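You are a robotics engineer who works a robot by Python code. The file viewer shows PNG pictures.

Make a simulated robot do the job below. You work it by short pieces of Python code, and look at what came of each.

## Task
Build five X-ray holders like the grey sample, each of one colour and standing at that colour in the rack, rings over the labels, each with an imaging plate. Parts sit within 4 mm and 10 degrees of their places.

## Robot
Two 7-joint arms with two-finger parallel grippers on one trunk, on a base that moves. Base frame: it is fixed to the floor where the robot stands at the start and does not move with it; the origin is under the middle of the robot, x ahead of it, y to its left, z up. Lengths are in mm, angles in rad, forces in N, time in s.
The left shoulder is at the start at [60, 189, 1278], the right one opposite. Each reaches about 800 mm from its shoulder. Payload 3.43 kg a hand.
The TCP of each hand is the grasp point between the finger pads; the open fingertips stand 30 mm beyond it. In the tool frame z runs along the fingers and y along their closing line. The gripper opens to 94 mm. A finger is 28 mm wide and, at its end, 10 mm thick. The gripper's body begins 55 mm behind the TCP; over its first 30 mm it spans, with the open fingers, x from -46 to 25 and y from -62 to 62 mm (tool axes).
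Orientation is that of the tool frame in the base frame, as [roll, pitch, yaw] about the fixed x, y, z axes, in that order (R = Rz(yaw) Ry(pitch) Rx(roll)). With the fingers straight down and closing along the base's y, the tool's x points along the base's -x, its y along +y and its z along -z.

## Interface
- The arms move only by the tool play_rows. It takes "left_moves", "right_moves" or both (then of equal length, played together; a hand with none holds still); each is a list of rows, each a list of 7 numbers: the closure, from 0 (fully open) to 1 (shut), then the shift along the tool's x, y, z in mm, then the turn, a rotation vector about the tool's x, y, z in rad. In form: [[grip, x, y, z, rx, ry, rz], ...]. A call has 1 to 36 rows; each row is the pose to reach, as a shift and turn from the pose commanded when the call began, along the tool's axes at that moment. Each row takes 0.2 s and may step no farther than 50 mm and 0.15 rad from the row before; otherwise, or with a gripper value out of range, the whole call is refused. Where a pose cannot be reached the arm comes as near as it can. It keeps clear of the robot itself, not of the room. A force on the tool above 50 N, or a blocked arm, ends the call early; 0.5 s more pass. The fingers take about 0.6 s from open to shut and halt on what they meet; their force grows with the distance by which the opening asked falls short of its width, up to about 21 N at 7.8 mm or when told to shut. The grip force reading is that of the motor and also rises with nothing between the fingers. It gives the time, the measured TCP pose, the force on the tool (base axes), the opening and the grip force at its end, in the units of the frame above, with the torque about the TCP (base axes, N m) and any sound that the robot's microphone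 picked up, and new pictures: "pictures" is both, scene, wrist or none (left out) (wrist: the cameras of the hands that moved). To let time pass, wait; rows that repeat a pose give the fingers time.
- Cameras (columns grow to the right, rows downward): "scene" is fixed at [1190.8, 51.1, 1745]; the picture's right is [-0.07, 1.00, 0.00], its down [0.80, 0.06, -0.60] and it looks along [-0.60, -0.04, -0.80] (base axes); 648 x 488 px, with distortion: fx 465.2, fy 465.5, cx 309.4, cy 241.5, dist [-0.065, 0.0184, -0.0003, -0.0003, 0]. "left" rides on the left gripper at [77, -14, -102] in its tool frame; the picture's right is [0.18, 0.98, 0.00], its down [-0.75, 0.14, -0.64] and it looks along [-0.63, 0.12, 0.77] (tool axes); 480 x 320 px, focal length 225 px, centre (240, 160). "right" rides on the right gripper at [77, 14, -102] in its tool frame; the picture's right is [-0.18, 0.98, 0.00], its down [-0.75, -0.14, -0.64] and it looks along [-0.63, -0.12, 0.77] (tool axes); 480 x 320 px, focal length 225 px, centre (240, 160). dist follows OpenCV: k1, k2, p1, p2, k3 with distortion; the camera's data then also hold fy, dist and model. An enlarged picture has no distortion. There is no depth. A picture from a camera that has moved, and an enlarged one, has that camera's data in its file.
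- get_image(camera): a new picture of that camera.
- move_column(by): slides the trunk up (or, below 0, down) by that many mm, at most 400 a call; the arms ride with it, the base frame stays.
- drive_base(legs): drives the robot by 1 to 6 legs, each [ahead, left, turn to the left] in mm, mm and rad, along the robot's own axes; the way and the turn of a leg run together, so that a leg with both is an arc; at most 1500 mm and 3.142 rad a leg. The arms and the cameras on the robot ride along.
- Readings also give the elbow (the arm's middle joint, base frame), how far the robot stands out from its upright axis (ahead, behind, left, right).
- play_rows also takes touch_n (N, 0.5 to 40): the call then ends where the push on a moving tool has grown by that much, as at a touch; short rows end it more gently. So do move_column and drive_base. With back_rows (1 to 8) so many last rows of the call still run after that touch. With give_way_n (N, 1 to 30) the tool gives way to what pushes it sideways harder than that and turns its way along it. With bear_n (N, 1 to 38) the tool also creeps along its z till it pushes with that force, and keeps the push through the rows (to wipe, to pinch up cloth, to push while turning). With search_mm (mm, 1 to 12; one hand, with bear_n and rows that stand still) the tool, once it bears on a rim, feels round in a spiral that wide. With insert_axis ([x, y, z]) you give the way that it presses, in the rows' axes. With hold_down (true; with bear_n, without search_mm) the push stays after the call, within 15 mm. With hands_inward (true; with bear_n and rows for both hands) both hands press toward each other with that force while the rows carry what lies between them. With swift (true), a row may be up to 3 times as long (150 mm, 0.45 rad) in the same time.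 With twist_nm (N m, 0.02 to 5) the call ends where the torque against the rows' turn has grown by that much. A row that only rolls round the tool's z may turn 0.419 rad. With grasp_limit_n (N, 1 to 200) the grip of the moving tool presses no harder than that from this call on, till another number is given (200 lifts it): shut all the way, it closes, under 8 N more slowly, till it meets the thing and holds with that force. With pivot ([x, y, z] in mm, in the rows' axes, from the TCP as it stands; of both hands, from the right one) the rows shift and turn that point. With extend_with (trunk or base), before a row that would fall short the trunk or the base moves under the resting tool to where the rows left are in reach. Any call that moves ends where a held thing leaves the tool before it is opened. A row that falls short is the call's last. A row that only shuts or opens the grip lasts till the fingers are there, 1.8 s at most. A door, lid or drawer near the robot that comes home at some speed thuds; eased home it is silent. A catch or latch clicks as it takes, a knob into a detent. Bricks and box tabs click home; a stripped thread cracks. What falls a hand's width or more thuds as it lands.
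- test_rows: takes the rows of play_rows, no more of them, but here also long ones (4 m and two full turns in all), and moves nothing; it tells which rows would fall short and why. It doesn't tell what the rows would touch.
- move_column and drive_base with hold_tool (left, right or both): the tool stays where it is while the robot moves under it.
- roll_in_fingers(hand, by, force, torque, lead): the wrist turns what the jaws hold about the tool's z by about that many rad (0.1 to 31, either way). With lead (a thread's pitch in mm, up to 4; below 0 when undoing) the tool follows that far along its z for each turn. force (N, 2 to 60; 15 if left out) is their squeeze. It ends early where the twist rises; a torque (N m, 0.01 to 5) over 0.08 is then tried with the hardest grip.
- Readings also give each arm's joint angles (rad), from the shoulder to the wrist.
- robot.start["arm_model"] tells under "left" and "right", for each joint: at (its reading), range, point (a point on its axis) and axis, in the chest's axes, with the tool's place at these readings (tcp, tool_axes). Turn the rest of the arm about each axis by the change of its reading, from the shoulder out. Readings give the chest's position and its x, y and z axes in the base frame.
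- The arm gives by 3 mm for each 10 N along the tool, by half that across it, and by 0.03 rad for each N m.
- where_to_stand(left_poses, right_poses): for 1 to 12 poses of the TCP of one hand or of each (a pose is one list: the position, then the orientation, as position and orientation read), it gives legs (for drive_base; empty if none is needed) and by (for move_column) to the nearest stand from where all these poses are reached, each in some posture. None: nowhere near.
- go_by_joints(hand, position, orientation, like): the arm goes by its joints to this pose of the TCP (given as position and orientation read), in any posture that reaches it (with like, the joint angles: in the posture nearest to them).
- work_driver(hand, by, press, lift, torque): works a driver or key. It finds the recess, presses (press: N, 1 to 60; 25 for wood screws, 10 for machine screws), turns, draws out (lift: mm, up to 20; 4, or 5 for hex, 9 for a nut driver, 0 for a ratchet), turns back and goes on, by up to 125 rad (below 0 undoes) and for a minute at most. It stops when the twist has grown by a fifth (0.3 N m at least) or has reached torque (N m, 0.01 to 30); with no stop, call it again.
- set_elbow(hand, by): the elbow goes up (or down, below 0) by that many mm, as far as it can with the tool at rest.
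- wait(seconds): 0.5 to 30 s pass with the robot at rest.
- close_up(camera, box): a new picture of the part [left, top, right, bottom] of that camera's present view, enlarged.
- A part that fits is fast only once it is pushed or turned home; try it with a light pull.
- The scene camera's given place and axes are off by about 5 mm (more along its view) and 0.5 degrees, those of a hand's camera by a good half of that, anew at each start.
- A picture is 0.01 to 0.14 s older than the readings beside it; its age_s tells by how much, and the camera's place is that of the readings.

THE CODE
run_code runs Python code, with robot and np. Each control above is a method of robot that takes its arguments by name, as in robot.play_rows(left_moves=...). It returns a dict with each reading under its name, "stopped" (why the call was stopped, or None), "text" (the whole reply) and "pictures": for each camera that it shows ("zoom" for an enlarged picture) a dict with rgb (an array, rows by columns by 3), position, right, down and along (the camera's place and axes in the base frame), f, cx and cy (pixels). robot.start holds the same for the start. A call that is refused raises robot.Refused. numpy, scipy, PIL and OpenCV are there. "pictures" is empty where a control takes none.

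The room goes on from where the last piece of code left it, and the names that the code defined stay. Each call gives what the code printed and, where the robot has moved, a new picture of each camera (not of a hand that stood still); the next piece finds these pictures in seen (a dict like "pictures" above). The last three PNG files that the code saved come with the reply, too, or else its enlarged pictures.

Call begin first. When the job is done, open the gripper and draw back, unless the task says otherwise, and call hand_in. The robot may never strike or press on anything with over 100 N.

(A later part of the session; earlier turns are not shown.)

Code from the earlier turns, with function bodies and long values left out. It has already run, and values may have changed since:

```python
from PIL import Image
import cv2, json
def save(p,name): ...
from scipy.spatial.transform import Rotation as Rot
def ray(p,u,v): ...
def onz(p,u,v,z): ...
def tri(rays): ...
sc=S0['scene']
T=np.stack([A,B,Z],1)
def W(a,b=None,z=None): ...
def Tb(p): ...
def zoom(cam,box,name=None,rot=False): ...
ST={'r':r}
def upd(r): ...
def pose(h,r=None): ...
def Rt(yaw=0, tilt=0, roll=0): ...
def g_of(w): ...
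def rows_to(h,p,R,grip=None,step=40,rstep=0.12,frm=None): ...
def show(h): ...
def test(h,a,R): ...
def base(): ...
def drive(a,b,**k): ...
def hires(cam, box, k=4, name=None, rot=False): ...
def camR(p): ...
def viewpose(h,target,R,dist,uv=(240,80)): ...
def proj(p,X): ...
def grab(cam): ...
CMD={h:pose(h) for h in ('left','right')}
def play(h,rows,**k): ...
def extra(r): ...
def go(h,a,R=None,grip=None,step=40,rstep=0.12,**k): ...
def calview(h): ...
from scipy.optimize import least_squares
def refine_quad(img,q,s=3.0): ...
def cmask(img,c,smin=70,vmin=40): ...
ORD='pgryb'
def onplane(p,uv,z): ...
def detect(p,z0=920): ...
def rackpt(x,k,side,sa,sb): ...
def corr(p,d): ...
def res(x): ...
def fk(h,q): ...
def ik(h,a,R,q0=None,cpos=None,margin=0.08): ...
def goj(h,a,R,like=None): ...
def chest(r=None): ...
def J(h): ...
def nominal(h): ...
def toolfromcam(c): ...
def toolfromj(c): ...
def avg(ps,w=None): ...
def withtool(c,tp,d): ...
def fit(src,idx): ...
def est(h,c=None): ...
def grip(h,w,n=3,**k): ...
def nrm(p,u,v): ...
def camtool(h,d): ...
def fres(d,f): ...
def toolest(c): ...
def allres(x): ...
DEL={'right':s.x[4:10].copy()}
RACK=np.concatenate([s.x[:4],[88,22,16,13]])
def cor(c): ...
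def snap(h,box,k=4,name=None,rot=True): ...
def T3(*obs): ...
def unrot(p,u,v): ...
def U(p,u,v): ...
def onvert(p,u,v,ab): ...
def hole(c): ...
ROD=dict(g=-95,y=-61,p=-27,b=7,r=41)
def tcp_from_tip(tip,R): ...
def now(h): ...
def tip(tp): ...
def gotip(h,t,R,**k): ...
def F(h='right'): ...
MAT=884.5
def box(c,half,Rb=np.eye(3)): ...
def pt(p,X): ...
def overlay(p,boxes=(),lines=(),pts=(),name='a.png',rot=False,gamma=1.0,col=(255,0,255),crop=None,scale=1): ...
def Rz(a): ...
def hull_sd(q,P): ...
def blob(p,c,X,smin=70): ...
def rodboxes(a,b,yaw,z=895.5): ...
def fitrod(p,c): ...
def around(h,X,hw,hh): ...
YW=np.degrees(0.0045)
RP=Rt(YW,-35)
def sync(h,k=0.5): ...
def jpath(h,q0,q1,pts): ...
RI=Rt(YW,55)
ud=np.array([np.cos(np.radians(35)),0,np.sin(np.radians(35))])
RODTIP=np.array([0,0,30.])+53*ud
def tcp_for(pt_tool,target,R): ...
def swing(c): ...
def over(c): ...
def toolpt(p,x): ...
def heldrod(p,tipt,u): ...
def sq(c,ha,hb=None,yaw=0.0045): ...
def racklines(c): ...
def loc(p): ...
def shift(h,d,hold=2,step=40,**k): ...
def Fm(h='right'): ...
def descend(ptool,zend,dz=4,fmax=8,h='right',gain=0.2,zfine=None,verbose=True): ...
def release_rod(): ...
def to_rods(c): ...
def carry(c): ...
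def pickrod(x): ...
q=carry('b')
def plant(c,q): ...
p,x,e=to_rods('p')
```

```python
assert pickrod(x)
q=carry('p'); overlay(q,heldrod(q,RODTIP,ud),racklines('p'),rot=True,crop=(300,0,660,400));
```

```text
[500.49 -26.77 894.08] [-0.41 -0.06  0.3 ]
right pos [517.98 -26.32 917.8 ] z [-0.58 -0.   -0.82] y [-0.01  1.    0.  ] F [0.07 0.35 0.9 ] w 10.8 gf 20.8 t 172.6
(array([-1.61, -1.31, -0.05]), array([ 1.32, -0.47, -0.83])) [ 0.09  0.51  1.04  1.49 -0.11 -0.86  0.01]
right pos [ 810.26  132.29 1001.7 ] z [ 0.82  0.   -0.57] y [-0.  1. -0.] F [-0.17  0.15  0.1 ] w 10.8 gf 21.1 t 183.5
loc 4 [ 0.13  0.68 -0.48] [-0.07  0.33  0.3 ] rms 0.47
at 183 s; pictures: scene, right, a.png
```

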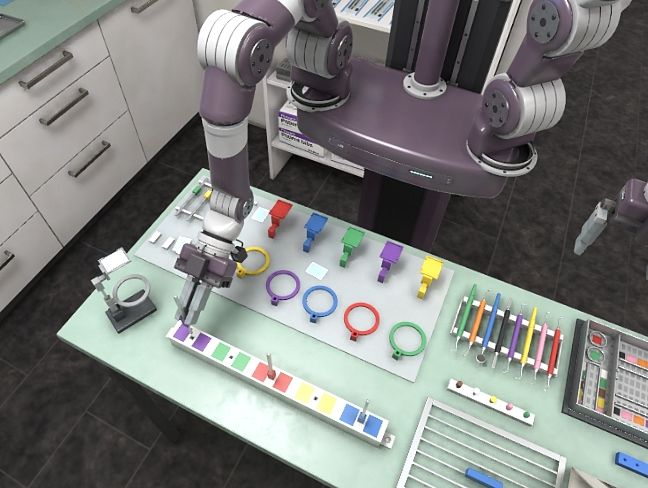

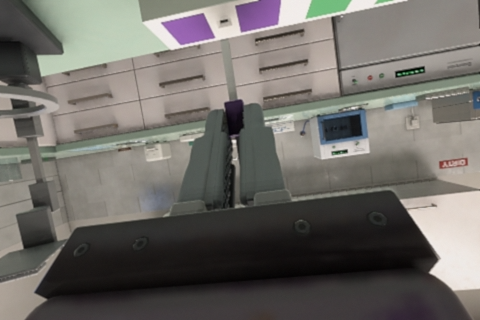

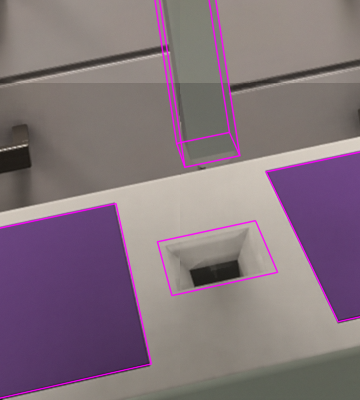

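```python
assert plant('p',q)
release_rod()
p,x,e=to_rods('y'); assert abs(x[0]-495.6)<1.5 and abs(x[1]-ROD['y'])<1.5
assert pickrod(x)
q=carry('y'); overlay(q,heldrod(q,RODTIP,ud),racklines('y'),rot=True,crop=(300,0,660,400));
```

```text
corr [1.47 0.73]
p end [838.3  133.53 885.71] [-0.64  0.14  5.25]
[ 0.62  0.84  0.49  1.58 -0.49  0.81 -0.18]
y [496.02 -60.51  -0.01] 0.5587443875258611
[499.59 -60.26 895.43] [0.55 0.77 0.7 ]
right pos [516.19 -60.98 919.5 ] z [-0.57  0.   -0.82] y [-0.  1.  0.] F [0.61 0.9  0.1 ] w 11.2 gf 21.4 t 214.8
(array([-1.07,  0.38,  0.33]), array([-4.77,  2.33, -2.16])) [-0.68  0.79  0.67  1.41  0.81 -0.76 -0.23]
right pos [ 810.05  397.52 1001.9 ] z [ 0.82  0.01 -0.58] y [-0.01  1.    0.  ] F [ 0.77 -0.55  0.5 ] w 11.2 gf 20.7 t 228.0
loc 4 [ 0.26 -0.17 -0.19] [0.24 0.4  0.22] rms 0.67
at 228 s; pictures: scene, right, a.png
```

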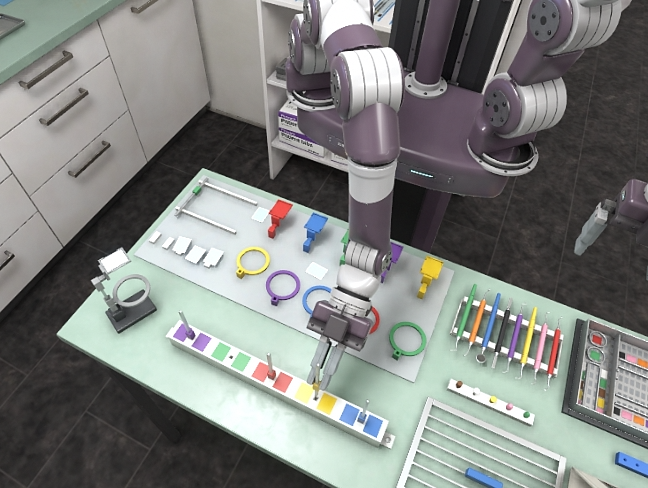

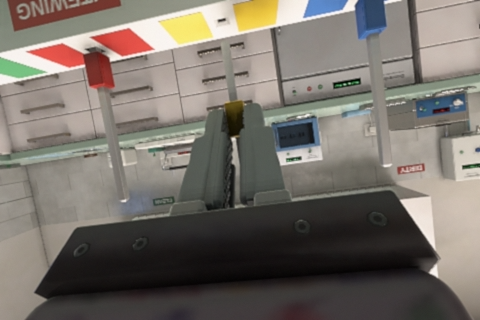

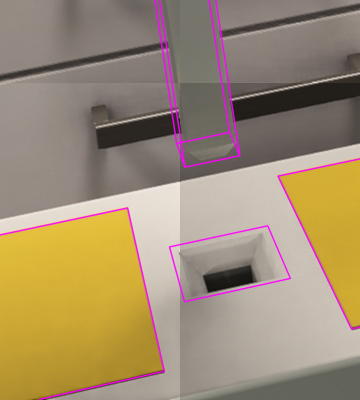

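```python
assert plant('y',q)
release_rod()
p,x,e=to_rods('g'); assert abs(x[0]-495.6)<1.5 and abs(x[1]-ROD['g'])<1.5
assert pickrod(x)
q=carry('g'); overlay(q,heldrod(q,RODTIP,ud),racklines('g'),rot=True,crop=(300,0,660,400));
```

```text
corr [ 1.  -0.4]
y end [836.63 397.58 884.31] [ 0.57 -0.84  4.81]
[ 0.7   0.87  0.48  1.51 -0.52  0.84 -0.25]
g [496.12 -94.39   0.04] 2.307371658095221
[500.61 -93.69 894.9 ] [ 0.19 -0.46  0.4 ]
right pos [518.9  -92.62 920.3 ] z [-0.57 -0.   -0.82] y [-0.  1.  0.] F [-0.47  0.89 -0.3 ] w 10.9 gf 21.0 t 259.6
(array([ 1.41,  0.61, -0.4 ]), array([-1.18, -1.  , -0.12])) [-0.21  0.73  0.69  1.72  0.19 -0.95  0.  ]
right pos [ 813.56  222.58 1001.6 ] z [ 0.82  0.01 -0.57] y [-0.01  1.    0.  ] F [ 0.36 -0.61  0.  ] w 10.8 gf 20.6 t 272.0
loc 4 [-0.17 -0.1  -0.07] [0.23 0.31 0.22] rms 0.53
at 272 s; pictures: scene, right, a.png
```

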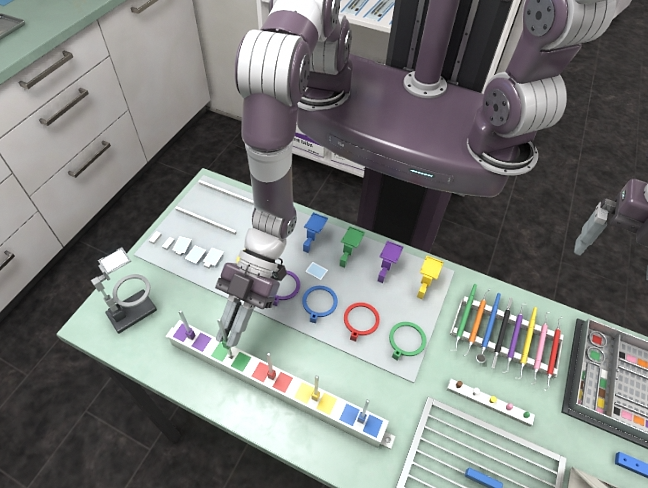

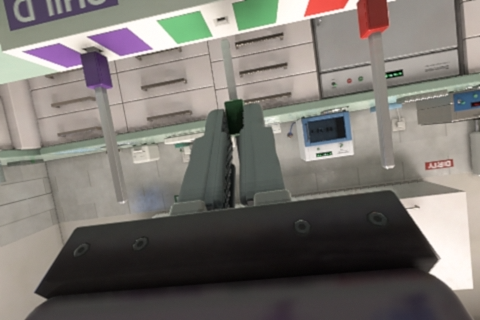

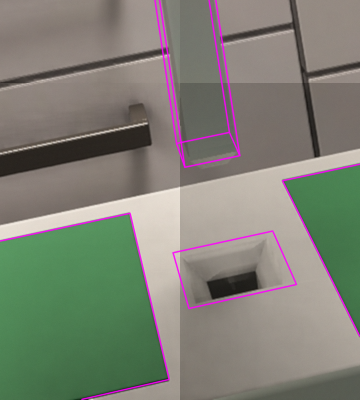

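```python
assert plant('g',q)
release_rod()
go('right',[760,161,1070],Rt(0,55),grip=0); go('right',[690,161,1070],Rt(0,20)); go('right',[640,161,1030],Rt(0,0)); sync('right')
go('right',[635,175,1010],Rt(0,0)); print(J('right'))
Q1=snap('right',[120,0,360,160],4,'a.png',False)
RING0={}
for c,uv in dict(y=(253,261),p=(283,286),b=(319,301),r=(362,319),g=(408,339)).items():
    RING0[c]=Tb(onz(sc,*uv,888))+[3,9,0]; print(c,RING0[c])
```

```text
corr [-1.29 -0.57]
g end [837.52 221.81 885.45] [-1.22 -0.8   6.66]
[-0.06  0.5   0.47  2.07 -0.03  0.1   0.09]
y [612.16 133.77 888.  ]
p [639.97 224.8  888.  ]
b [638.97 310.2  888.  ]
r [638.15 407.72 888.  ]
g [639.02 507.78 888.  ]
at 294 s; pictures: scene, right, a.png
```

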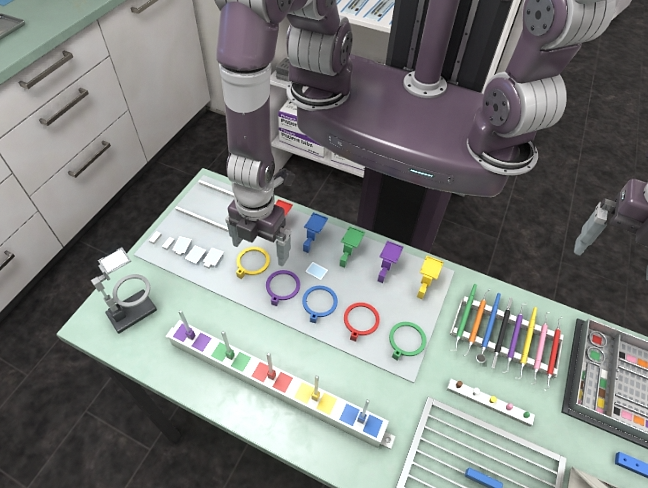

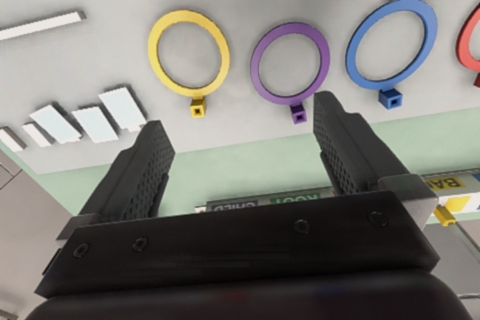

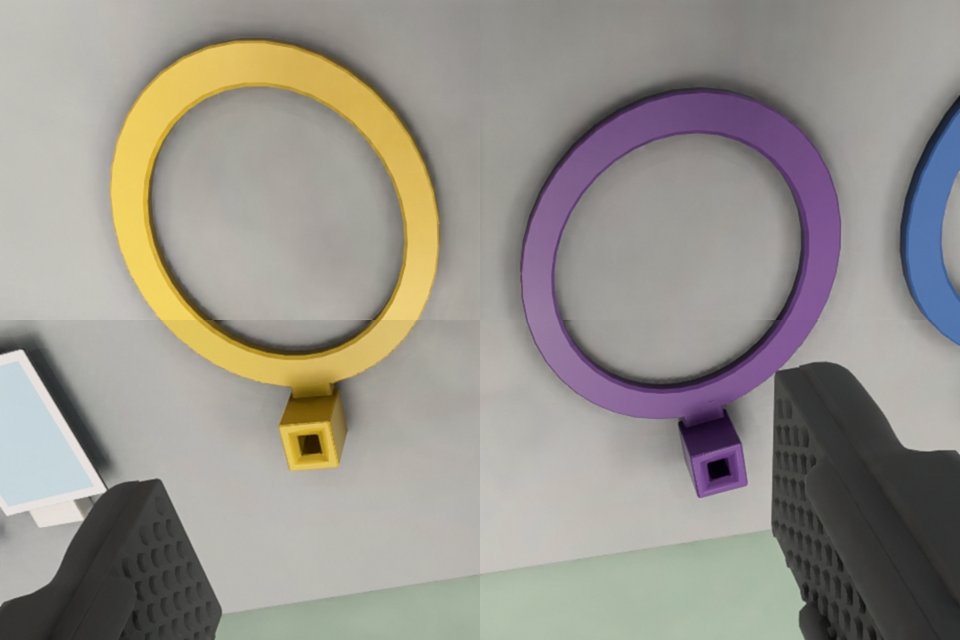

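```python
RD=dict(R=36.,r=28.,t=4.,D=46.,hs=6.5,H=20.)
ang=np.linspace(0,2*np.pi,73)
def ringgeo(pos,Rb,d=None):
    # pos: middle of the sleeve's bottom; the ring lies toward -x of Rb
    d=d or RD; pos=np.array(pos,float)
    def circ(r,z): return pos+np.stack([-d['D']+r*np.cos(ang),r*np.sin(ang),z+0*ang],1)@Rb.T
    return dict(o=[circ(d['R'],0),circ(d['R'],d['t'])],i=[circ(d['r'],0),circ(d['r'],d['t'])],s=box(pos+Rb@[0,0,d['H']/2],[d['hs'],d['hs'],d['H']/2],Rb))
def ringcont(p,c,ctr,smin=70):
    m=cmask(p['rgb'],c,smin,20); m=cv2.morphologyEx(m,cv2.MORPH_OPEN,np.ones((3,3),np.uint8)); m=cv2.morphologyEx(m,cv2.MORPH_CLOSE,np.ones((5,5),np.uint8))
    q=tuple(map(float,pt(p,ctr)[0])); cs=[k for k in cv2.findContours(m,cv2.RETR_LIST,cv2.CHAIN_APPROX_NONE)[0] if cv2.pointPolygonTest(k,q,False)>0]
    cs.sort(key=cv2.contourArea); out=[]
    for k in (cs[-1],cs[0]):
        P=k[::2,0]+.5; ok=(P.min(1)>2)&(P[:,0]<m.shape[1]-2)&(P[:,1]<m.shape[0]-2); out.append(P[ok])
    return out
def ringres(p,g,Po,Pi):
    ro=np.minimum(hull_sd(pt(p,np.vstack([x[:-1] for x in g['o']])),Po),hull_sd(pt(p,g['s']),Po))+.5
    ri=np.maximum(hull_sd(pt(p,g['i'][0][:-1]),Pi),hull_sd(pt(p,g['i'][1][:-1]),Pi))-.5
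    return np.concatenate([ro,ri])
cy=ringcont(Q1,'y',RING0['y']); cp=ringcont(Q1,'p',RING0['p'])
def rr(x):
    d=dict(R=x[6],r=x[7],t=x[8],D=x[9],hs=x[10],H=x[11])
    return np.concatenate([ringres(Q1,ringgeo([x[0],x[1],MAT],Rz(x[2]),d),*cy),ringres(Q1,ringgeo([x[3],x[4],MAT],Rz(x[5]),d),*cp)])
s=least_squares(rr,[658,133,0,686,225,0,36,28,4,46,6.5,20],loss='soft_l1',x_scale=[1,1,.02,1,1,.02,1,1,1,1,1,1]); print(np.round(s.x,3).tolist(),np.median(abs(s.fun)))
x=s.x; d=dict(R=x[6],r=x[7],t=x[8],D=x[9],hs=x[10],H=x[11])
g1=ringgeo([x[0],x[1],MAT],Rz(x[2]),d); g2=ringgeo([x[3],x[4],MAT],Rz(x[5]),d)
overlay(Q1,[g1['s'],g2['s']],g1['o']+g1['i']+g2['o']+g2['i'],col=(0,255,255),crop=(80,20,880,520));
```

```text
[654.742, 128.857, -0.091, 680.428, 228.571, 0.123, 37.055, 29.071, 3.068, 45.108, 6.123, 20.554] 0.9155749955503603
at 294 s; pictures: a.png
```

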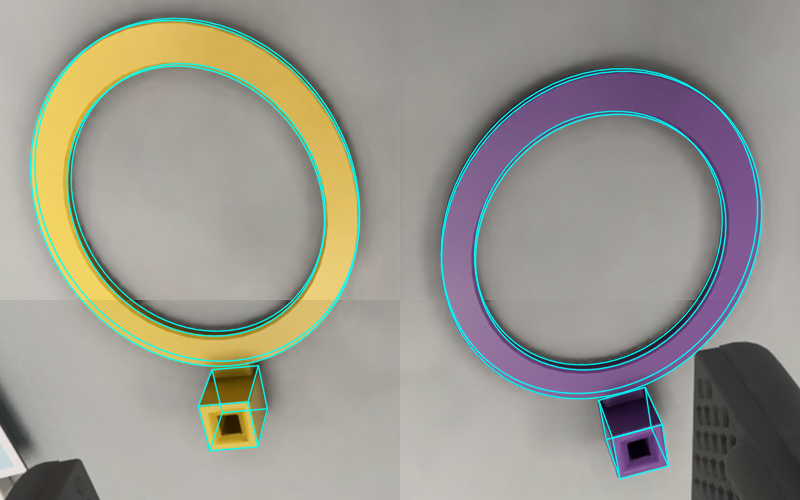

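```python
RD=dict(R=37.,r=29.,t=3.6,D=45.3,hs=6.1,H=20.3)
for c in ORD:
    print(c,[ (ik('right',[836,hole(c)[1],z],Rt(0,0),cpos=[288,500,1368])[0][5].round(2),round(ik('right',[836,hole(c)[1],z],Rt(0,0),cpos=[288,500,1368])[1],1)) for z in (980,1080,1110,1130)])
print(ik('right',[530,310,920],Rt(0,0),cpos=[288,500,1368]),ik('right',[645,-30,915],Rt(0,0),cpos=[288,500,1368]))
r=upd(robot.move_column(by=90)); print(r['stopped'])
drive(290,500)
for h in ('left','right'): CMD[h]=pose(h)
CMD['right']=now('right')['tp']
go('right',[790,310,1085],Rt(0,0)); sync('right'); print(J('right'))
p=snap('right',[120,30,360,190],4); q=loc(p)
def standrod(c,top=None):
    h=hole(c); Rb=Rz(.0045); return [box([h[0],h[1],934.5],[5.8,5.8,11],Rb),box([h[0],h[1],985.5],[2.9,2.9,40],Rb)]
overlay(q,sum([standrod(c) for c in 'gry'],[]),[],col=(0,255,255));
```

```text
p [(np.float64(0.73), 0.0), (np.float64(0.8), 0.0), (np.float64(0.84), 0.0), (np.float64(0.87), 0.0)]
g [(np.float64(0.62), 0.0), (np.float64(0.71), 0.0), (np.float64(0.75), 0.0), (np.float64(0.78), 0.0)]
r [(np.float64(0.59), 0.0), (np.float64(0.68), 0.0), (np.float64(0.73), 0.0), (np.float64(0.76), 0.0)]
y [(np.float64(0.62), 0.0), (np.float64(0.71), 0.0), (np.float64(0.75), 0.0), (np.float64(0.78), 0.0)]
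b [(np.float64(0.72), 0.0), (np.float64(0.79), 0.0), (np.float64(0.83), 0.0), (np.float64(0.86), 0.0)]
(array([-0.01,  0.88,  1.02,  1.66, -0.  , -0.41, -0.  ]), 0.0006639663418537792) (array([ 0.84,  1.35,  0.32,  1.04,  0.  ,  0.43, -0.85]), 0.0011366350540888172)
None
base (array([ 289.2 ,  500.47, 1370.5 ]), -0.405)
[-0.01  0.87  0.24  1.52  0.    0.51 -0.  ]
loc 4 [ 0.22 -0.43  0.02] [ 0.28 -0.14  0.17] rms 0.14
at 299 s; pictures: scene, right, left, a.png
```

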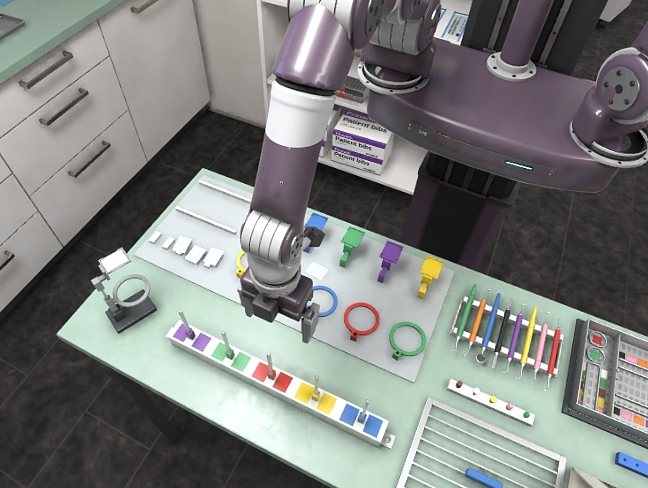

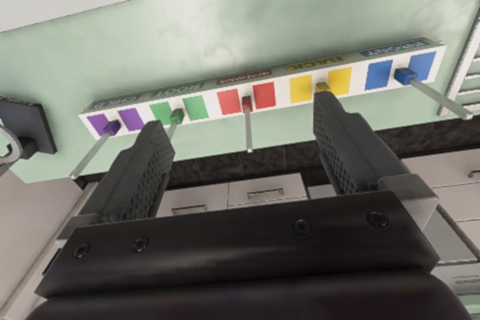

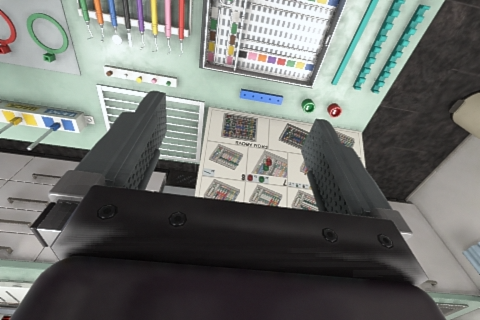

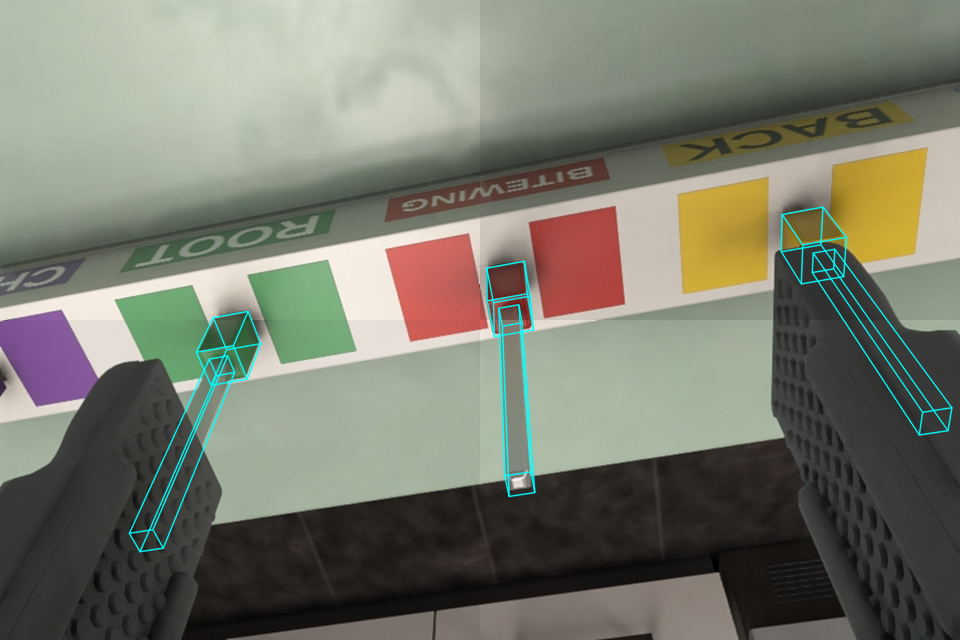

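```python
def fingerhulls(p):
    w=p['w']; R=T.T@p['tp'][1]; o=Tb(p['tp'][0]); hs=[]
    for s_ in (-1,1):
        hs.append(pt(p,box(o+R@[0,s_*(w/2+5.5),15],[15,6.3,15.7],R)))
        hs.append(pt(p,box(o+R@[0,s_*(w/2+7),-25],[18.5,8,33],R)))
    return hs
def contpts(p,c,near,smin=70,maxd=60):
    m=cmask(p['rgb'],c,smin,20); m=cv2.morphologyEx(m,cv2.MORPH_OPEN,np.ones((3,3),np.uint8)); m=cv2.morphologyEx(m,cv2.MORPH_CLOSE,np.ones((5,5),np.uint8))
    P=np.vstack([k[::2,0]+.5 for k in cv2.findContours(m,cv2.RETR_LIST,cv2.CHAIN_APPROX_NONE)[0] if len(k)>60])
    ok=(P.min(1)>3)&(P[:,0]<m.shape[1]-3)&(P[:,1]<m.shape[0]-3)
    for hq in fingerhulls(p): ok&=hull_sd(hq,P)>3
    P=P[ok]; return P[abs(near(P))<maxd]
def ringsd(p,g,P):
    ro=hull_sd(pt(p,np.vstack([x[:-1] for x in g['o']])),P)
    ri=np.maximum(hull_sd(pt(p,g['i'][0][:-1]),P),hull_sd(pt(p,g['i'][1][:-1]),P))
    return np.minimum(np.maximum(ro,-ri),hull_sd(pt(p,g['s']),P))+.5
def fitring(p,c,x0,smin=90):
    x=np.array(x0,float)
    for md in (45,12,5):
        P=contpts(p,c,lambda P:ringsd(p,ringgeo([x[0],x[1],MAT],Rz(x[2])),P),smin,md)
        s=least_squares(lambda x:ringsd(p,ringgeo([x[0],x[1],MAT],Rz(x[2])),P),x,loss='soft_l1',x_scale=[1,1,.02]); x=s.x
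    print(c,'ring',x[:2],round(np.degrees(x[2]),2),np.median(abs(s.fun)).round(2),len(P)); return x
def lookring(c):
    r0=RING0[c]; go('right',[r0[0]+5,r0[1],1060],Rt(0,0),grip=g_of(60))
    go('right',[r0[0]+5,r0[1],1000],Rt(0,0)); sync('right')
    p=snap('right',[180,0,300,160],4); x=fitring(p,c,[r0[0]+43,r0[1],0]); g=ringgeo([x[0],x[1],MAT],Rz(x[2]))
    return x,overlay(p,[g['s']],g['o'][1:]+g['i'][1:],col=(0,255,255),name=None)
def pickring(x):
    R=Rt(np.degrees(x[2]),0); t=np.array([x[0],x[1],MAT+7.5])
    gotip('right',t+[0,0,25],R,grip=g_of(26)); sync('right',.4)
    r=gotip('right',t,R,touch_n=6); assert not r['stopped']
    play('right',[[g_of(16),0,0,0,0,0,0]]*2); grip('right',0,4); show('right')
    tp=now('right')['tp']; ih=tp[1].T@(W(x[0],x[1],MAT)-tp[0]); print('in hand',ih); ih[1]=0
    gotip('right',t+[0,0,8],R,step=4); gotip('right',t+[0,0,50],R); return ih
x,im=lookring('p'); Image.fromarray(im).save('a.png')
```

```text
p ring [681.96 228.6 ] 7.56 2.57 718
at 301 s; pictures: scene, right, a.png
```

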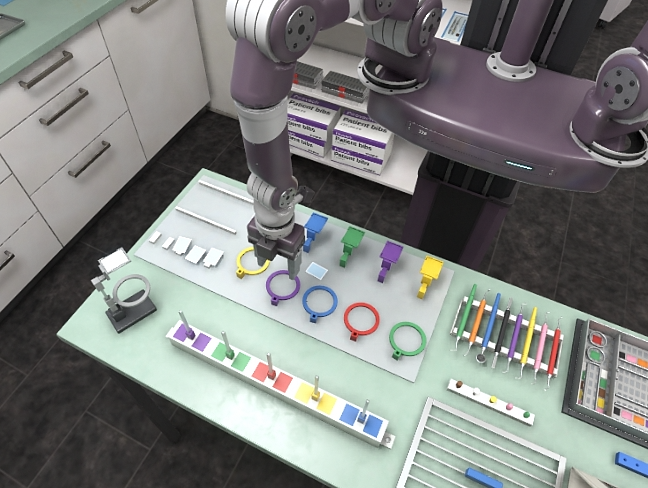

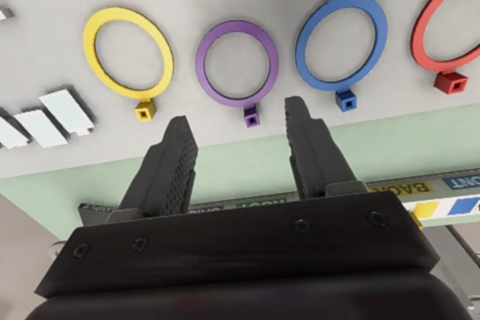

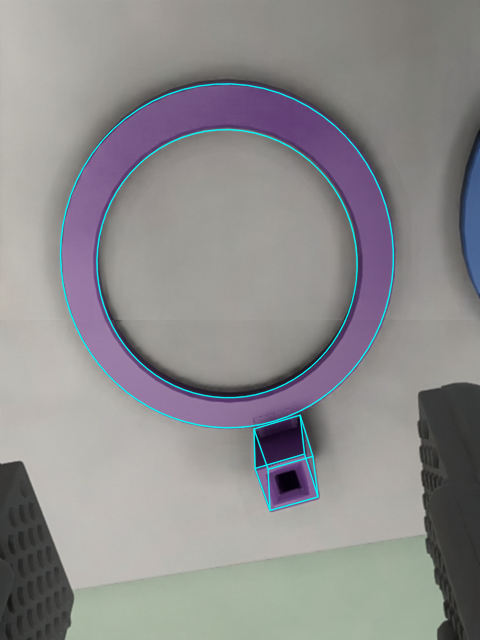

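```python
p=snap('right',[180,0,300,160],4)
for sm in (35,45,55,70): x=fitring(p,'p',[681,228,.12],sm)
print(onplane(p,[(291.7,486)],MAT+20))
def ringfit2(p,c,x0,sm):
    P=contpts(p,c,lambda P:ringsd(p,ringgeo([x0[0],x0[1],MAT],Rz(x0[2])),P),sm,10)
    f=lambda x:ringsd(p,ringgeo([x[0],x[1],MAT],Rz(x[2]),dict(R=x[3],r=x[4],t=x[5],D=x[6],hs=x[7],H=x[8])),P)
    s=least_squares(f,list(x0)+[37,29,4,45.3,6.1,20],loss='soft_l1',x_scale=[1,1,.02,1,1,1,1,1,1]); print(s.x,np.median(abs(s.fun)))
ringfit2(p,'p',x,55); ringfit2(p,'p',x,70)
Image.fromarray(cv2.resize(p['rgb'][390:530,220:360],None,fx=4,fy=4,interpolation=cv2.INTER_CUBIC)).save('a.png')
```

```text
p ring [681.98 228.69] 7.35 1.12 943
p ring [682.01 228.59] 7.22 1.07 943
p ring [682.04 228.52] 7.12 1.02 945
p ring [682.06 228.52] 7.12 1.32 821
[[683.19 229.59 904.5 ]]
[681.98 228.52   0.13  37.24  29.33   2.99  45.05   5.96  21.34] 0.317642221205781
[681.67 228.5    0.13  37.44  29.43   0.47  44.41   5.82  21.9 ] 0.5673724961546387
at 301 s; pictures: a.png
```

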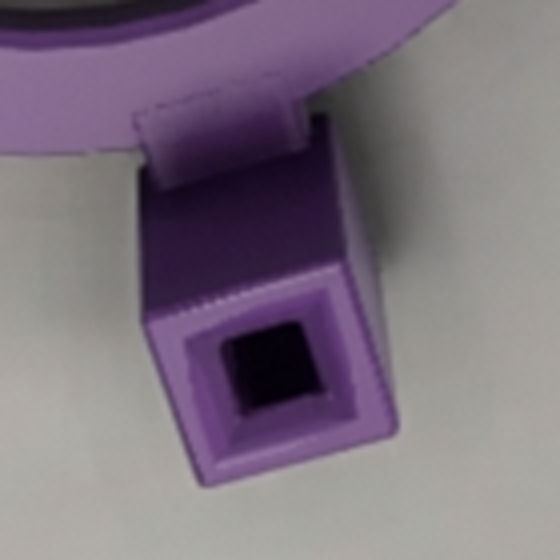

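```python
RD=dict(R=37.15,r=29.2,t=3.3,D=45.1,hs=6.0,H=20.8)
fitring.__defaults__=(55,)
x=fitring(p,'p',[681,228,.12]); print(onplane(p,[(288.3,484)],MAT+20))
ih=pickring(x)
FL=np.diag([-1.,1,-1])
def heldring(p,ih,rv=(0,0,0)): return ringgeo(toolpt(p,ih),T.T@p['tp'][1]@FL@Rot.from_rotvec(rv).as_matrix())
p=snap('right',[120,0,360,160],4); g=heldring(p,ih)
overlay(p,[g['s']],g['o'][1:]+g['i'][1:],col=(0,255,255));
```

```text
p ring [681.96 228.51] 7.16 0.5 945
[[682.49 228.87 904.5 ]]
right pos [681.34 227.72 921.9 ] z [-0.  0. -1.] y [-0.12  0.99  0.  ] F [0.42 0.28 0.5 ] w 12.1 gf 20.9 t 305.5
in hand [-0.22  0.23 37.4 ]
at 308 s; pictures: scene, right, a.png
```

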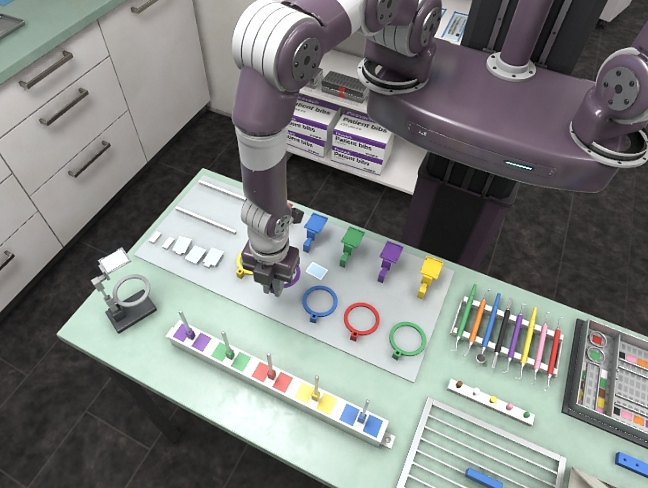

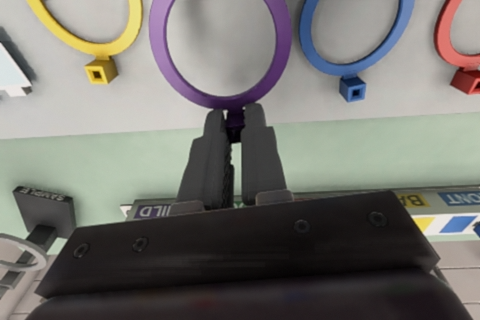

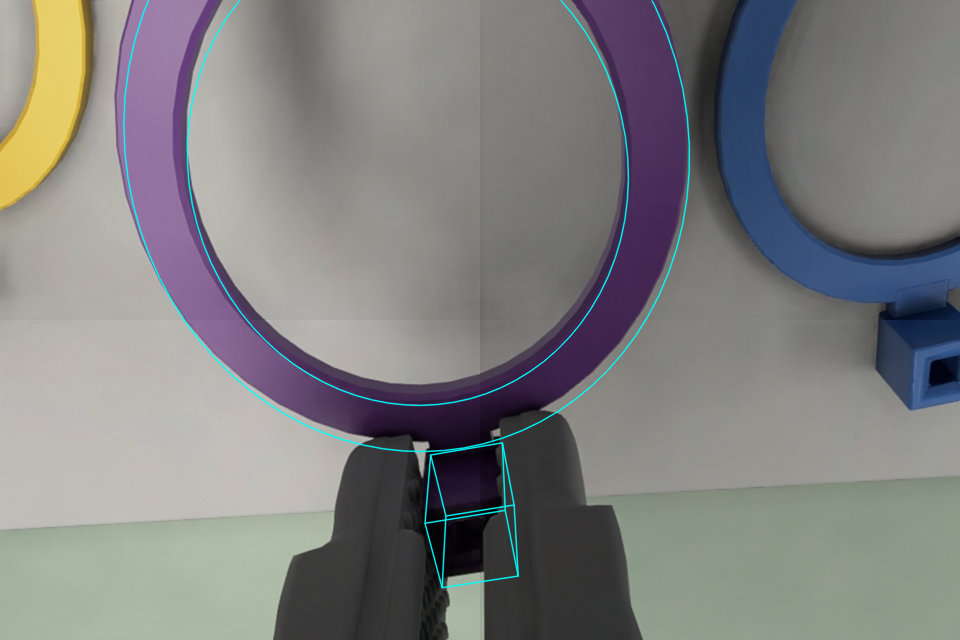

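```python
def fitheld(p,c,ih,free='xyzrpw',sm=55,prior=(3,.3,3,.02,.02,.02)):
    x=np.zeros(6); pr=np.array(prior)
    for md in (30,10,5):
        f0=lambda x,P:ringsd(p,heldring(p,ih+x[:3],x[3:]),P)
        P=contpts(p,c,lambda P:f0(x,P),sm,md)
        s=least_squares(lambda x:np.concatenate([f0(x,P),3*x/pr]),x,loss='soft_l1',x_scale=[1,1,1,.02,.02,.02]); x=s.x
    print('held',ih+x[:3],np.degrees(x[3:]),np.median(abs(s.fun)).round(2),len(P)); return ih+x[:3],x[3:]
ih2,rv=fitheld(p,'p',ih); g=heldring(p,ih2,rv)
fitheld(p,'p',ih,prior=(3,.3,.05,.02,.002,.02))
overlay(p,[g['s']],g['o'][1:]+g['i'][1:],col=(0,255,255),gamma=.6);
P6=p
p=snap('right',[200,90,280,143],6); overlay(p,[g['s']],g['o'][1:]+g['i'][1:],col=(0,255,255),gamma=.5,name='b.png',scale=2);
```

```text
held [ 1.99  4.82 36.98] [0.61 0.14 6.39] 0.46 946
held [ 1.92  4.83 37.36] [0.36 0.56 6.36] 0.47 946
at 308 s; pictures: a.png, b.png
```

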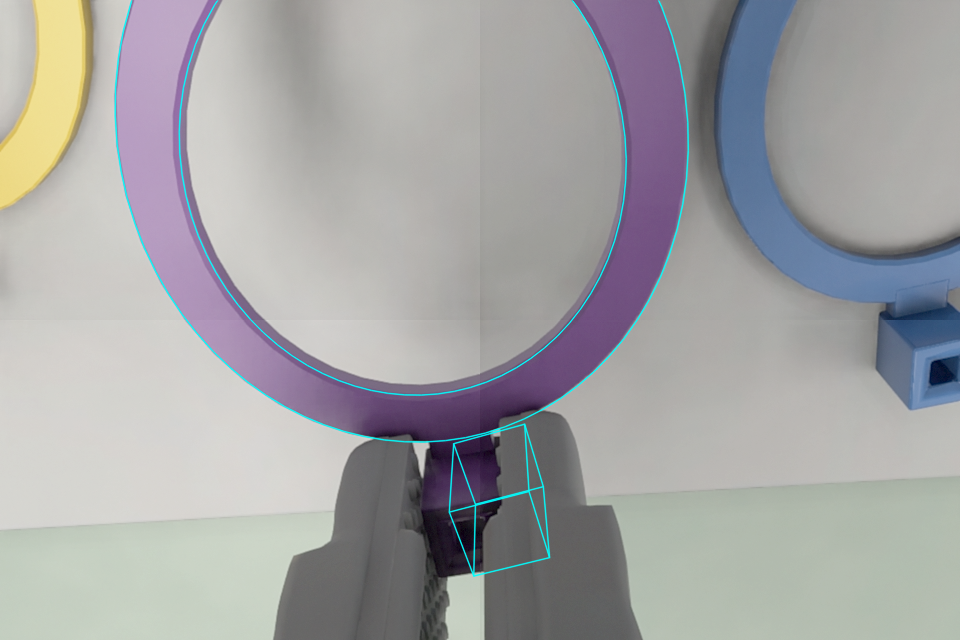

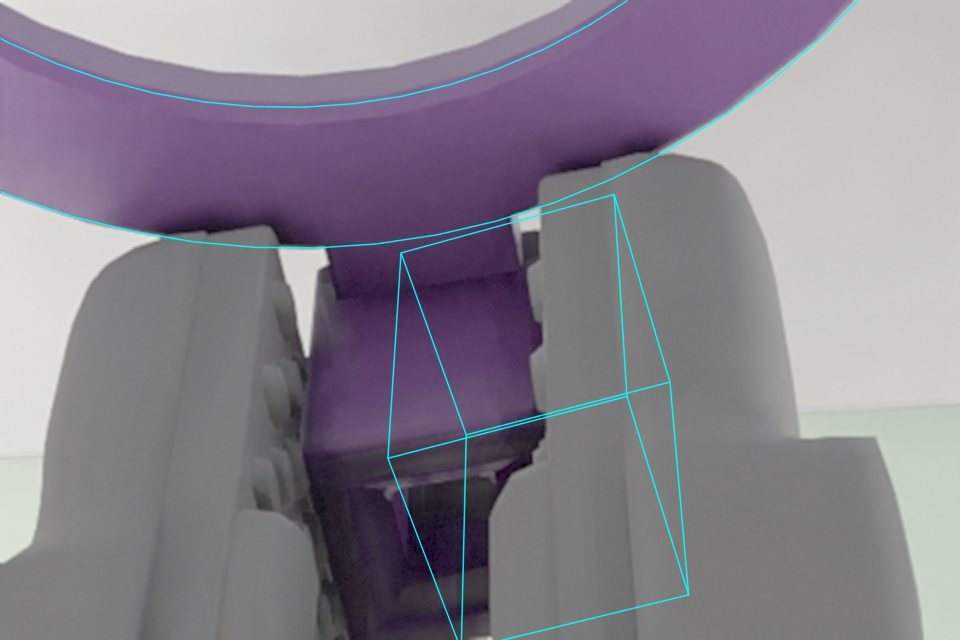

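```python
def fitheld(p,c,ih,sm=55):
    x=np.zeros(5); pr=np.array([4,1.,.005,.02,.02])
    f0=lambda x,P:ringsd(p,heldring(p,ih+[x[0],0,x[1]],x[2:]),P)
    for md in (30,10,5):
        P=contpts(p,c,lambda P:f0(x,P),sm,md)
        s=least_squares(lambda x:np.concatenate([np.arcsinh(f0(x,P)),3*x/pr]),x,x_scale=[1,1,.02,.02,.02]); x=s.x
    print('held',ih+[x[0],0,x[1]],np.degrees(x[2:]),np.median(abs(s.fun)).round(2),len(P)); return ih+[x[0],0,x[1]],x[2:]
ih2,rv=fitheld(P6,'p',ih)
RV=Rt(YW,0); RTOP=1025.5
def rodtop(c): h=hole(c); return np.array([h[0],h[1],RTOP])
def hover(c,ih,up=8):
    t=tip(CMD['right']); gotip('right',[t[0],t[1],1060],CMD['right'][1])
    go('right',tcp_for(ih,rodtop(c)+[-30,0,28],RV),RV); sync('right')
    go('right',tcp_for(ih,rodtop(c)+[0,0,up],RV),RV); sync('right'); print(J('right'))
hover('p',ih2,12)
p=snap('right',[120,0,360,160],4); q=loc(p); g=heldring(q,ih2,rv); print(toolpt(q,ih2),rodtop('p'))
overlay(q,[g['s']]+standrod('p'),g['o'][1:]+g['i'][1:],col=(0,255,255),gamma=.7,crop=(240,0,720,640));
```

```text
held [ 1.73  0.   37.08] [0.15 0.06 0.21] 0.43 933
[ 0.34  1.17  0.07  1.14  0.    0.76 -0.35]
no squares
[ 837.79  134.65 1036.12] [ 836.46  133.76 1025.5 ]
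at 312 s; pictures: scene, right, a.png
```

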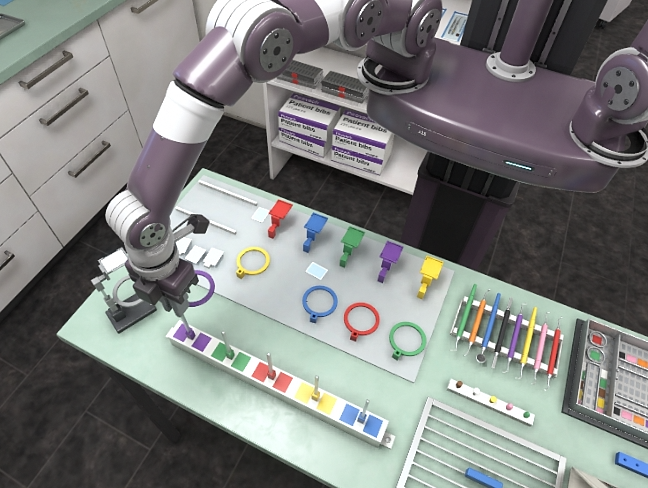

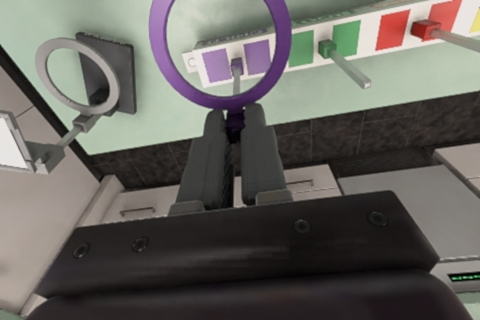

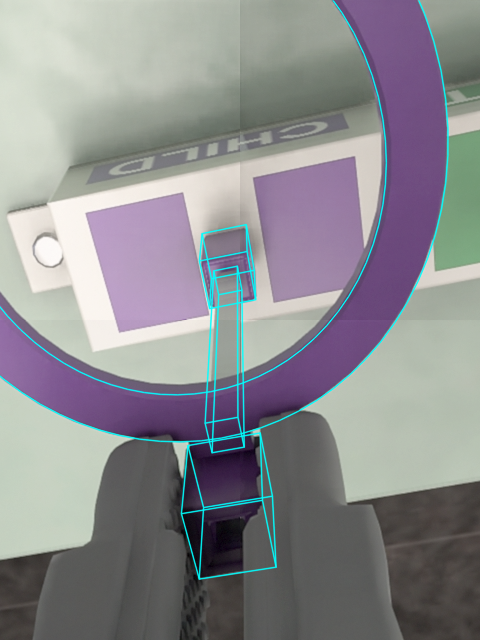

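```python
def loc(p):
    det=[]; sat=cv2.cvtColor(p['rgb'],cv2.COLOR_RGB2HSV)[...,1]; im=np.dstack([sat]*3)
    for k,c in enumerate(ORD):
        for side in (-1,1):
            X=np.array([rackpt(RACK,k,side,sa,sb) for sa,sb in((-1,-1),(1,-1),(1,1),(-1,1))])
            if ((X-p['position'])@p['along']).min()<30: continue
            q0=proj(p,X)
            if q0.min()<3 or q0[:,0].max()>p['rgb'].shape[1]-3 or q0[:,1].max()>p['rgb'].shape[0]-3: continue
            for im_ in (im,p['rgb']):
              q=None
              for s_ in (12,7,5):
                q=refine_quad(im_,q0,s_); q=None if q is None else refine_quad(im_,q,3)
                if q is not None and abs(q-q0).max()<12: break
                q=None
              if q is not None: det+=list(zip(X,q)); break
    if not det: print('no squares'); return p
    X=np.array([d[0] for d in det]); Q=np.array([d[1] for d in det]); raw=dict(p)
    def mk(e):
        tq=(p['tp'][0]+e[:3],p['tp'][1]@Rot.from_rotvec(e[3:]).as_matrix()); q=withtool(raw,tq,DEL[p['cam']]); q['tp']=tq; return q
    s=least_squares(lambda e:np.concatenate([(proj(mk(e),X)-Q).ravel()/1.0,e[:3]/.5,e[3:]/.001]),np.zeros(6),x_scale=[1,1,1,.002,.002,.002])
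    print('loc',len(det),Tb(s.x[:3]),s.x[3:]*1000,'rms',np.sqrt(np.mean(s.fun[:-6]**2)).round(2)); return mk(s.x)
q=loc(p); d=rodtop('p')-toolpt(q,ih2); print(d)
shift('right',[d[0],d[1],d[2]+3],hold=3)
descend(ih2,1005,dz=3,fmax=4);
```

```text
no squares
[ -1.33  -0.89 -10.62]
1026.2 [ 834.78  133.18 1025.61] [ 0.23  0.2  -0.29] [-0.02  0.02 -0.01] []
1023.2 [ 834.81  134.07 1023.31] [ 0.06  0.04 -0.33] [-0.02  0.   -0.03] []
1020.2 [ 834.15  133.9  1021.  ] [ 0.3   0.07 -0.29] [-0.    0.01 -0.02] []
1017.2 [ 834.24  133.54 1017.93] [0.12 0.04 0.02] [0.03 0.04 0.02] []
1014.2 [ 835.06  134.39 1014.39] [ 0.11 -0.3  -0.26] [0.   0.02 0.  ] []
1011.2 [ 834.96  133.61 1012.5 ] [ 0.13 -0.12 -0.07] [-0.01  0.02  0.02] []
1008.2 [ 835.31  134.37 1008.9 ] [0.06 0.18 0.14] [-0.01 -0.03 -0.01] []
1005.2 [ 834.89  134.09 1005.62] [ 0.02  0.34 -0.06] [-0.    0.01  0.  ] []
1005.0 [ 835.14  134.   1005.75] [ 0.06  0.13 -0.11] [ 0.   -0.03 -0.02] []
at 322 s; pictures: scene, right
```

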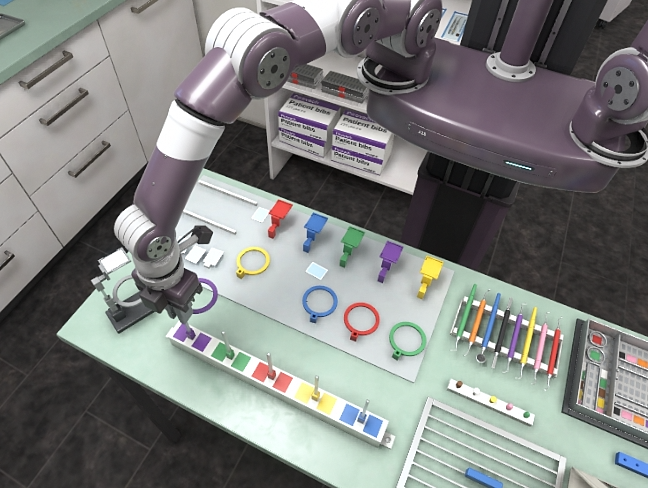

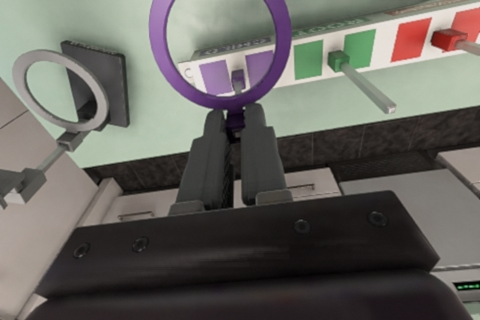

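```python
descend(ih2,941,dz=8,zfine=948,fmax=5);
```

```text
997.0 [834.01 133.97 996.72] [0.19 0.02 0.07] [ 0.02 -0.01 -0.01] []
989.0 [835.16 133.77 989.15] [ 0.13 -0.05 -0.49] [ 0.01 -0.01 -0.01] []
981.0 [834.96 134.88 981.97] [ 0.25  0.05 -0.29] [ 0.02 -0.01 -0.04] []
973.0 [834.67 134.06 973.67] [ 0.53 -0.32 -0.36] [-0.04 -0.01  0.03] []
965.0 [834.36 133.9  964.84] [ 1.02 -0.13  0.08] [-0.   -0.02  0.02] []
957.0 [834.47 133.43 957.  ] [ 0.81 -0.15  0.18] [ 0.02 -0.01 -0.01] []
949.0 [834.74 133.72 948.1 ] [ 0.56 -0.02  0.27] [ 0.01 -0.07  0.01] []
948.0 [834.48 133.72 947.51] [ 0.21 -0.33 -0.37] [-0.03 -0.04  0.03] []
947.0 [835.48 134.31 946.69] [0.   0.12 0.07] [ 0.02  0.01 -0.02] []
946.0 [835.57 134.35 946.69] [ 0.27 -0.08  0.07] [-0.01 -0.    0.  ] []
945.0 [835.63 133.59 946.07] [ 0.36  0.05 -0.11] [ 0.    0.   -0.02] []
944.0 [836.13 134.21 945.37] [-0.71  0.17  1.26] [ 0.01  0.05 -0.02] []
943.0 [836.31 134.72 945.  ] [-0.44 -0.51  4.09] [0.02 0.06 0.  ] []
942.0 [836.27 134.74 944.97] [-0.29 -0.15  4.27] [0.01 0.07 0.02] []
941.0 [835.35 134.04 945.19] [-0.75 -0.05  6.33] [ 0.03  0.08 -0.03] []
at 338 s; pictures: scene, right
```

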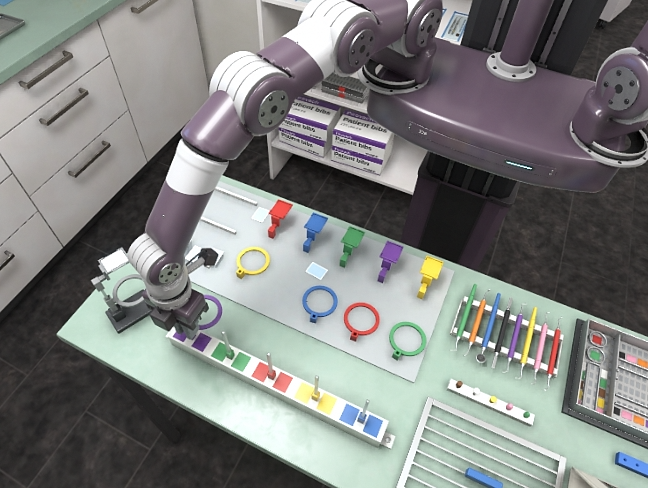

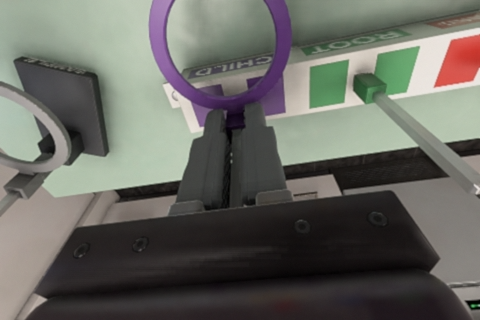

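```python
def release_up(w=28,z=1055,back=2):
    shift('right',[0,0,back],hold=1); grip('right',w,4)
    t=tip(CMD['right']); gotip('right',[t[0],t[1],z],CMD['right'][1],step=30)
def fetchring(c):
    t=tip(CMD['right']); gotip('right',[760,t[1],1055],Rt(0,0))
    x,im=lookring(c); ih=pickring(x)
    assert 11<ST['r']['right_gripper_width']<13.2
    p=snap('right',[120,0,360,160],4); ih2,rv=fitheld(p,c,ih)
    assert abs(ih2-ih).max()<3 and abs(np.degrees(rv)).max()<2
    hover(c,ih2,10)
    p=snap('right',[180,0,300,160],4); q=loc(p); g=heldring(q,ih2,rv); print(toolpt(q,ih2),rodtop(c))
    im2=overlay(q,[g['s']]+standrod(c),g['o'][1:]+g['i'][1:],col=(0,255,255),gamma=.7,name=None)
    Image.fromarray(np.hstack([im,im2])).resize((720,480)).save('a.png'); return q,ih2
release_up()
q,ih2=fetchring('y')
```

```text
y ring [655.13 129.27] -5.57 1.18 911
right pos [654.38 128.7  922.1 ] z [-0. -0. -1.] y [ 0.1  1.  -0. ] F [-0.57 -0.99 -0.2 ] w 11.9 gf 20.6 t 350.0
in hand [-1.3   0.62 38.17]
held [-1.05  0.   38.62] [-0.13  1.61 -0.19] 0.92 939
[-0.18  1.04  0.2   1.22  0.01  0.68  0.17]
no squares
[ 837.07  396.66 1036.36] [ 835.27  397.76 1025.5 ]
at 357 s; pictures: scene, right, a.png
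```

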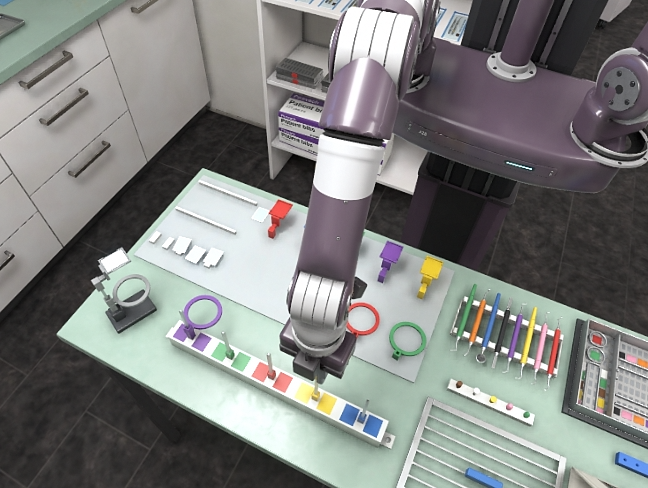

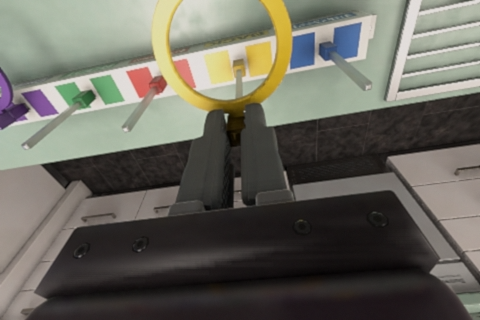

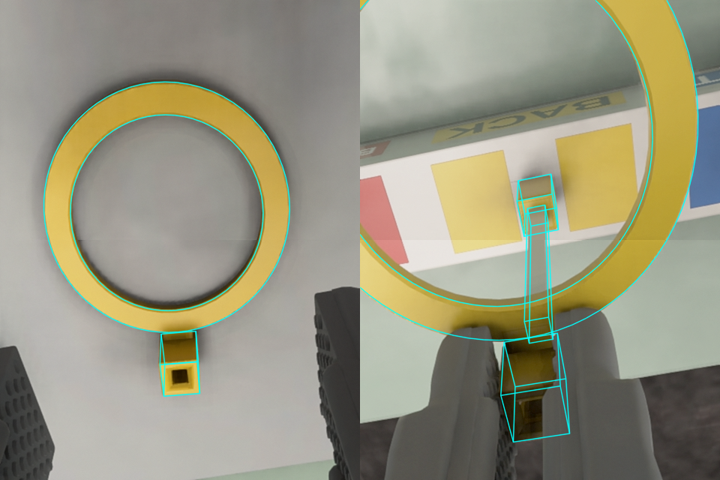

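```python
def align(ih,target,up=3,h='right',n=2):
    d=target-toolpt(now(h),ih); shift(h,[.5*d[0],.5*d[1],d[2]+up+1.5],hold=2)
    for i in range(n):
        d=target-toolpt(now(h),ih); print('  off',d)
        if np.hypot(d[0],d[1])<.6: break
        shift(h,[.7*d[0],.7*d[1],.7*(d[2]+up)],hold=2)
def thread(c,ih):
    align(ih,rodtop(c))
    t,f=descend(ih,1014,dz=3,fmax=3,verbose=False); print(t,f); assert t[2]<1017 and f[2]<3
    t,f=descend(ih,940,dz=10,zfine=948,fmax=3.5,verbose=False); print(c,'seated',t,f)
    assert 943<t[2]<947.5 and f[2]>2
thread('y',ih2); release_up()
q,ih2=fetchring('b')
```

```text
off [-0.34  0.44 -3.37]
[ 834.3   397.65 1014.39] [-0.26  0.35 -0.33]
y seated [834.4  398.71 944.27] [-0.1  -0.7   4.87]
b ring [680.34 318.96] 9.29 0.36 925
right pos [680.02 317.42 921.  ] z [-0. -0. -1.] y [-0.16  0.99 -0.  ] F [-0.04  0.09  0.3 ] w 12.4 gf 20.8 t 391.9
in hand [-0.06  1.63 37.15]
held [ 0.48  0.   36.95] [ 0.    0.17 -0.55] 0.33 924
[-0.36  1.06  0.33  0.96  0.    0.79  0.34]
no squares
[ 835.81  487.8  1033.34] [ 834.88  485.76 1025.5 ]
at 398 s; pictures: scene, right, a.png
```

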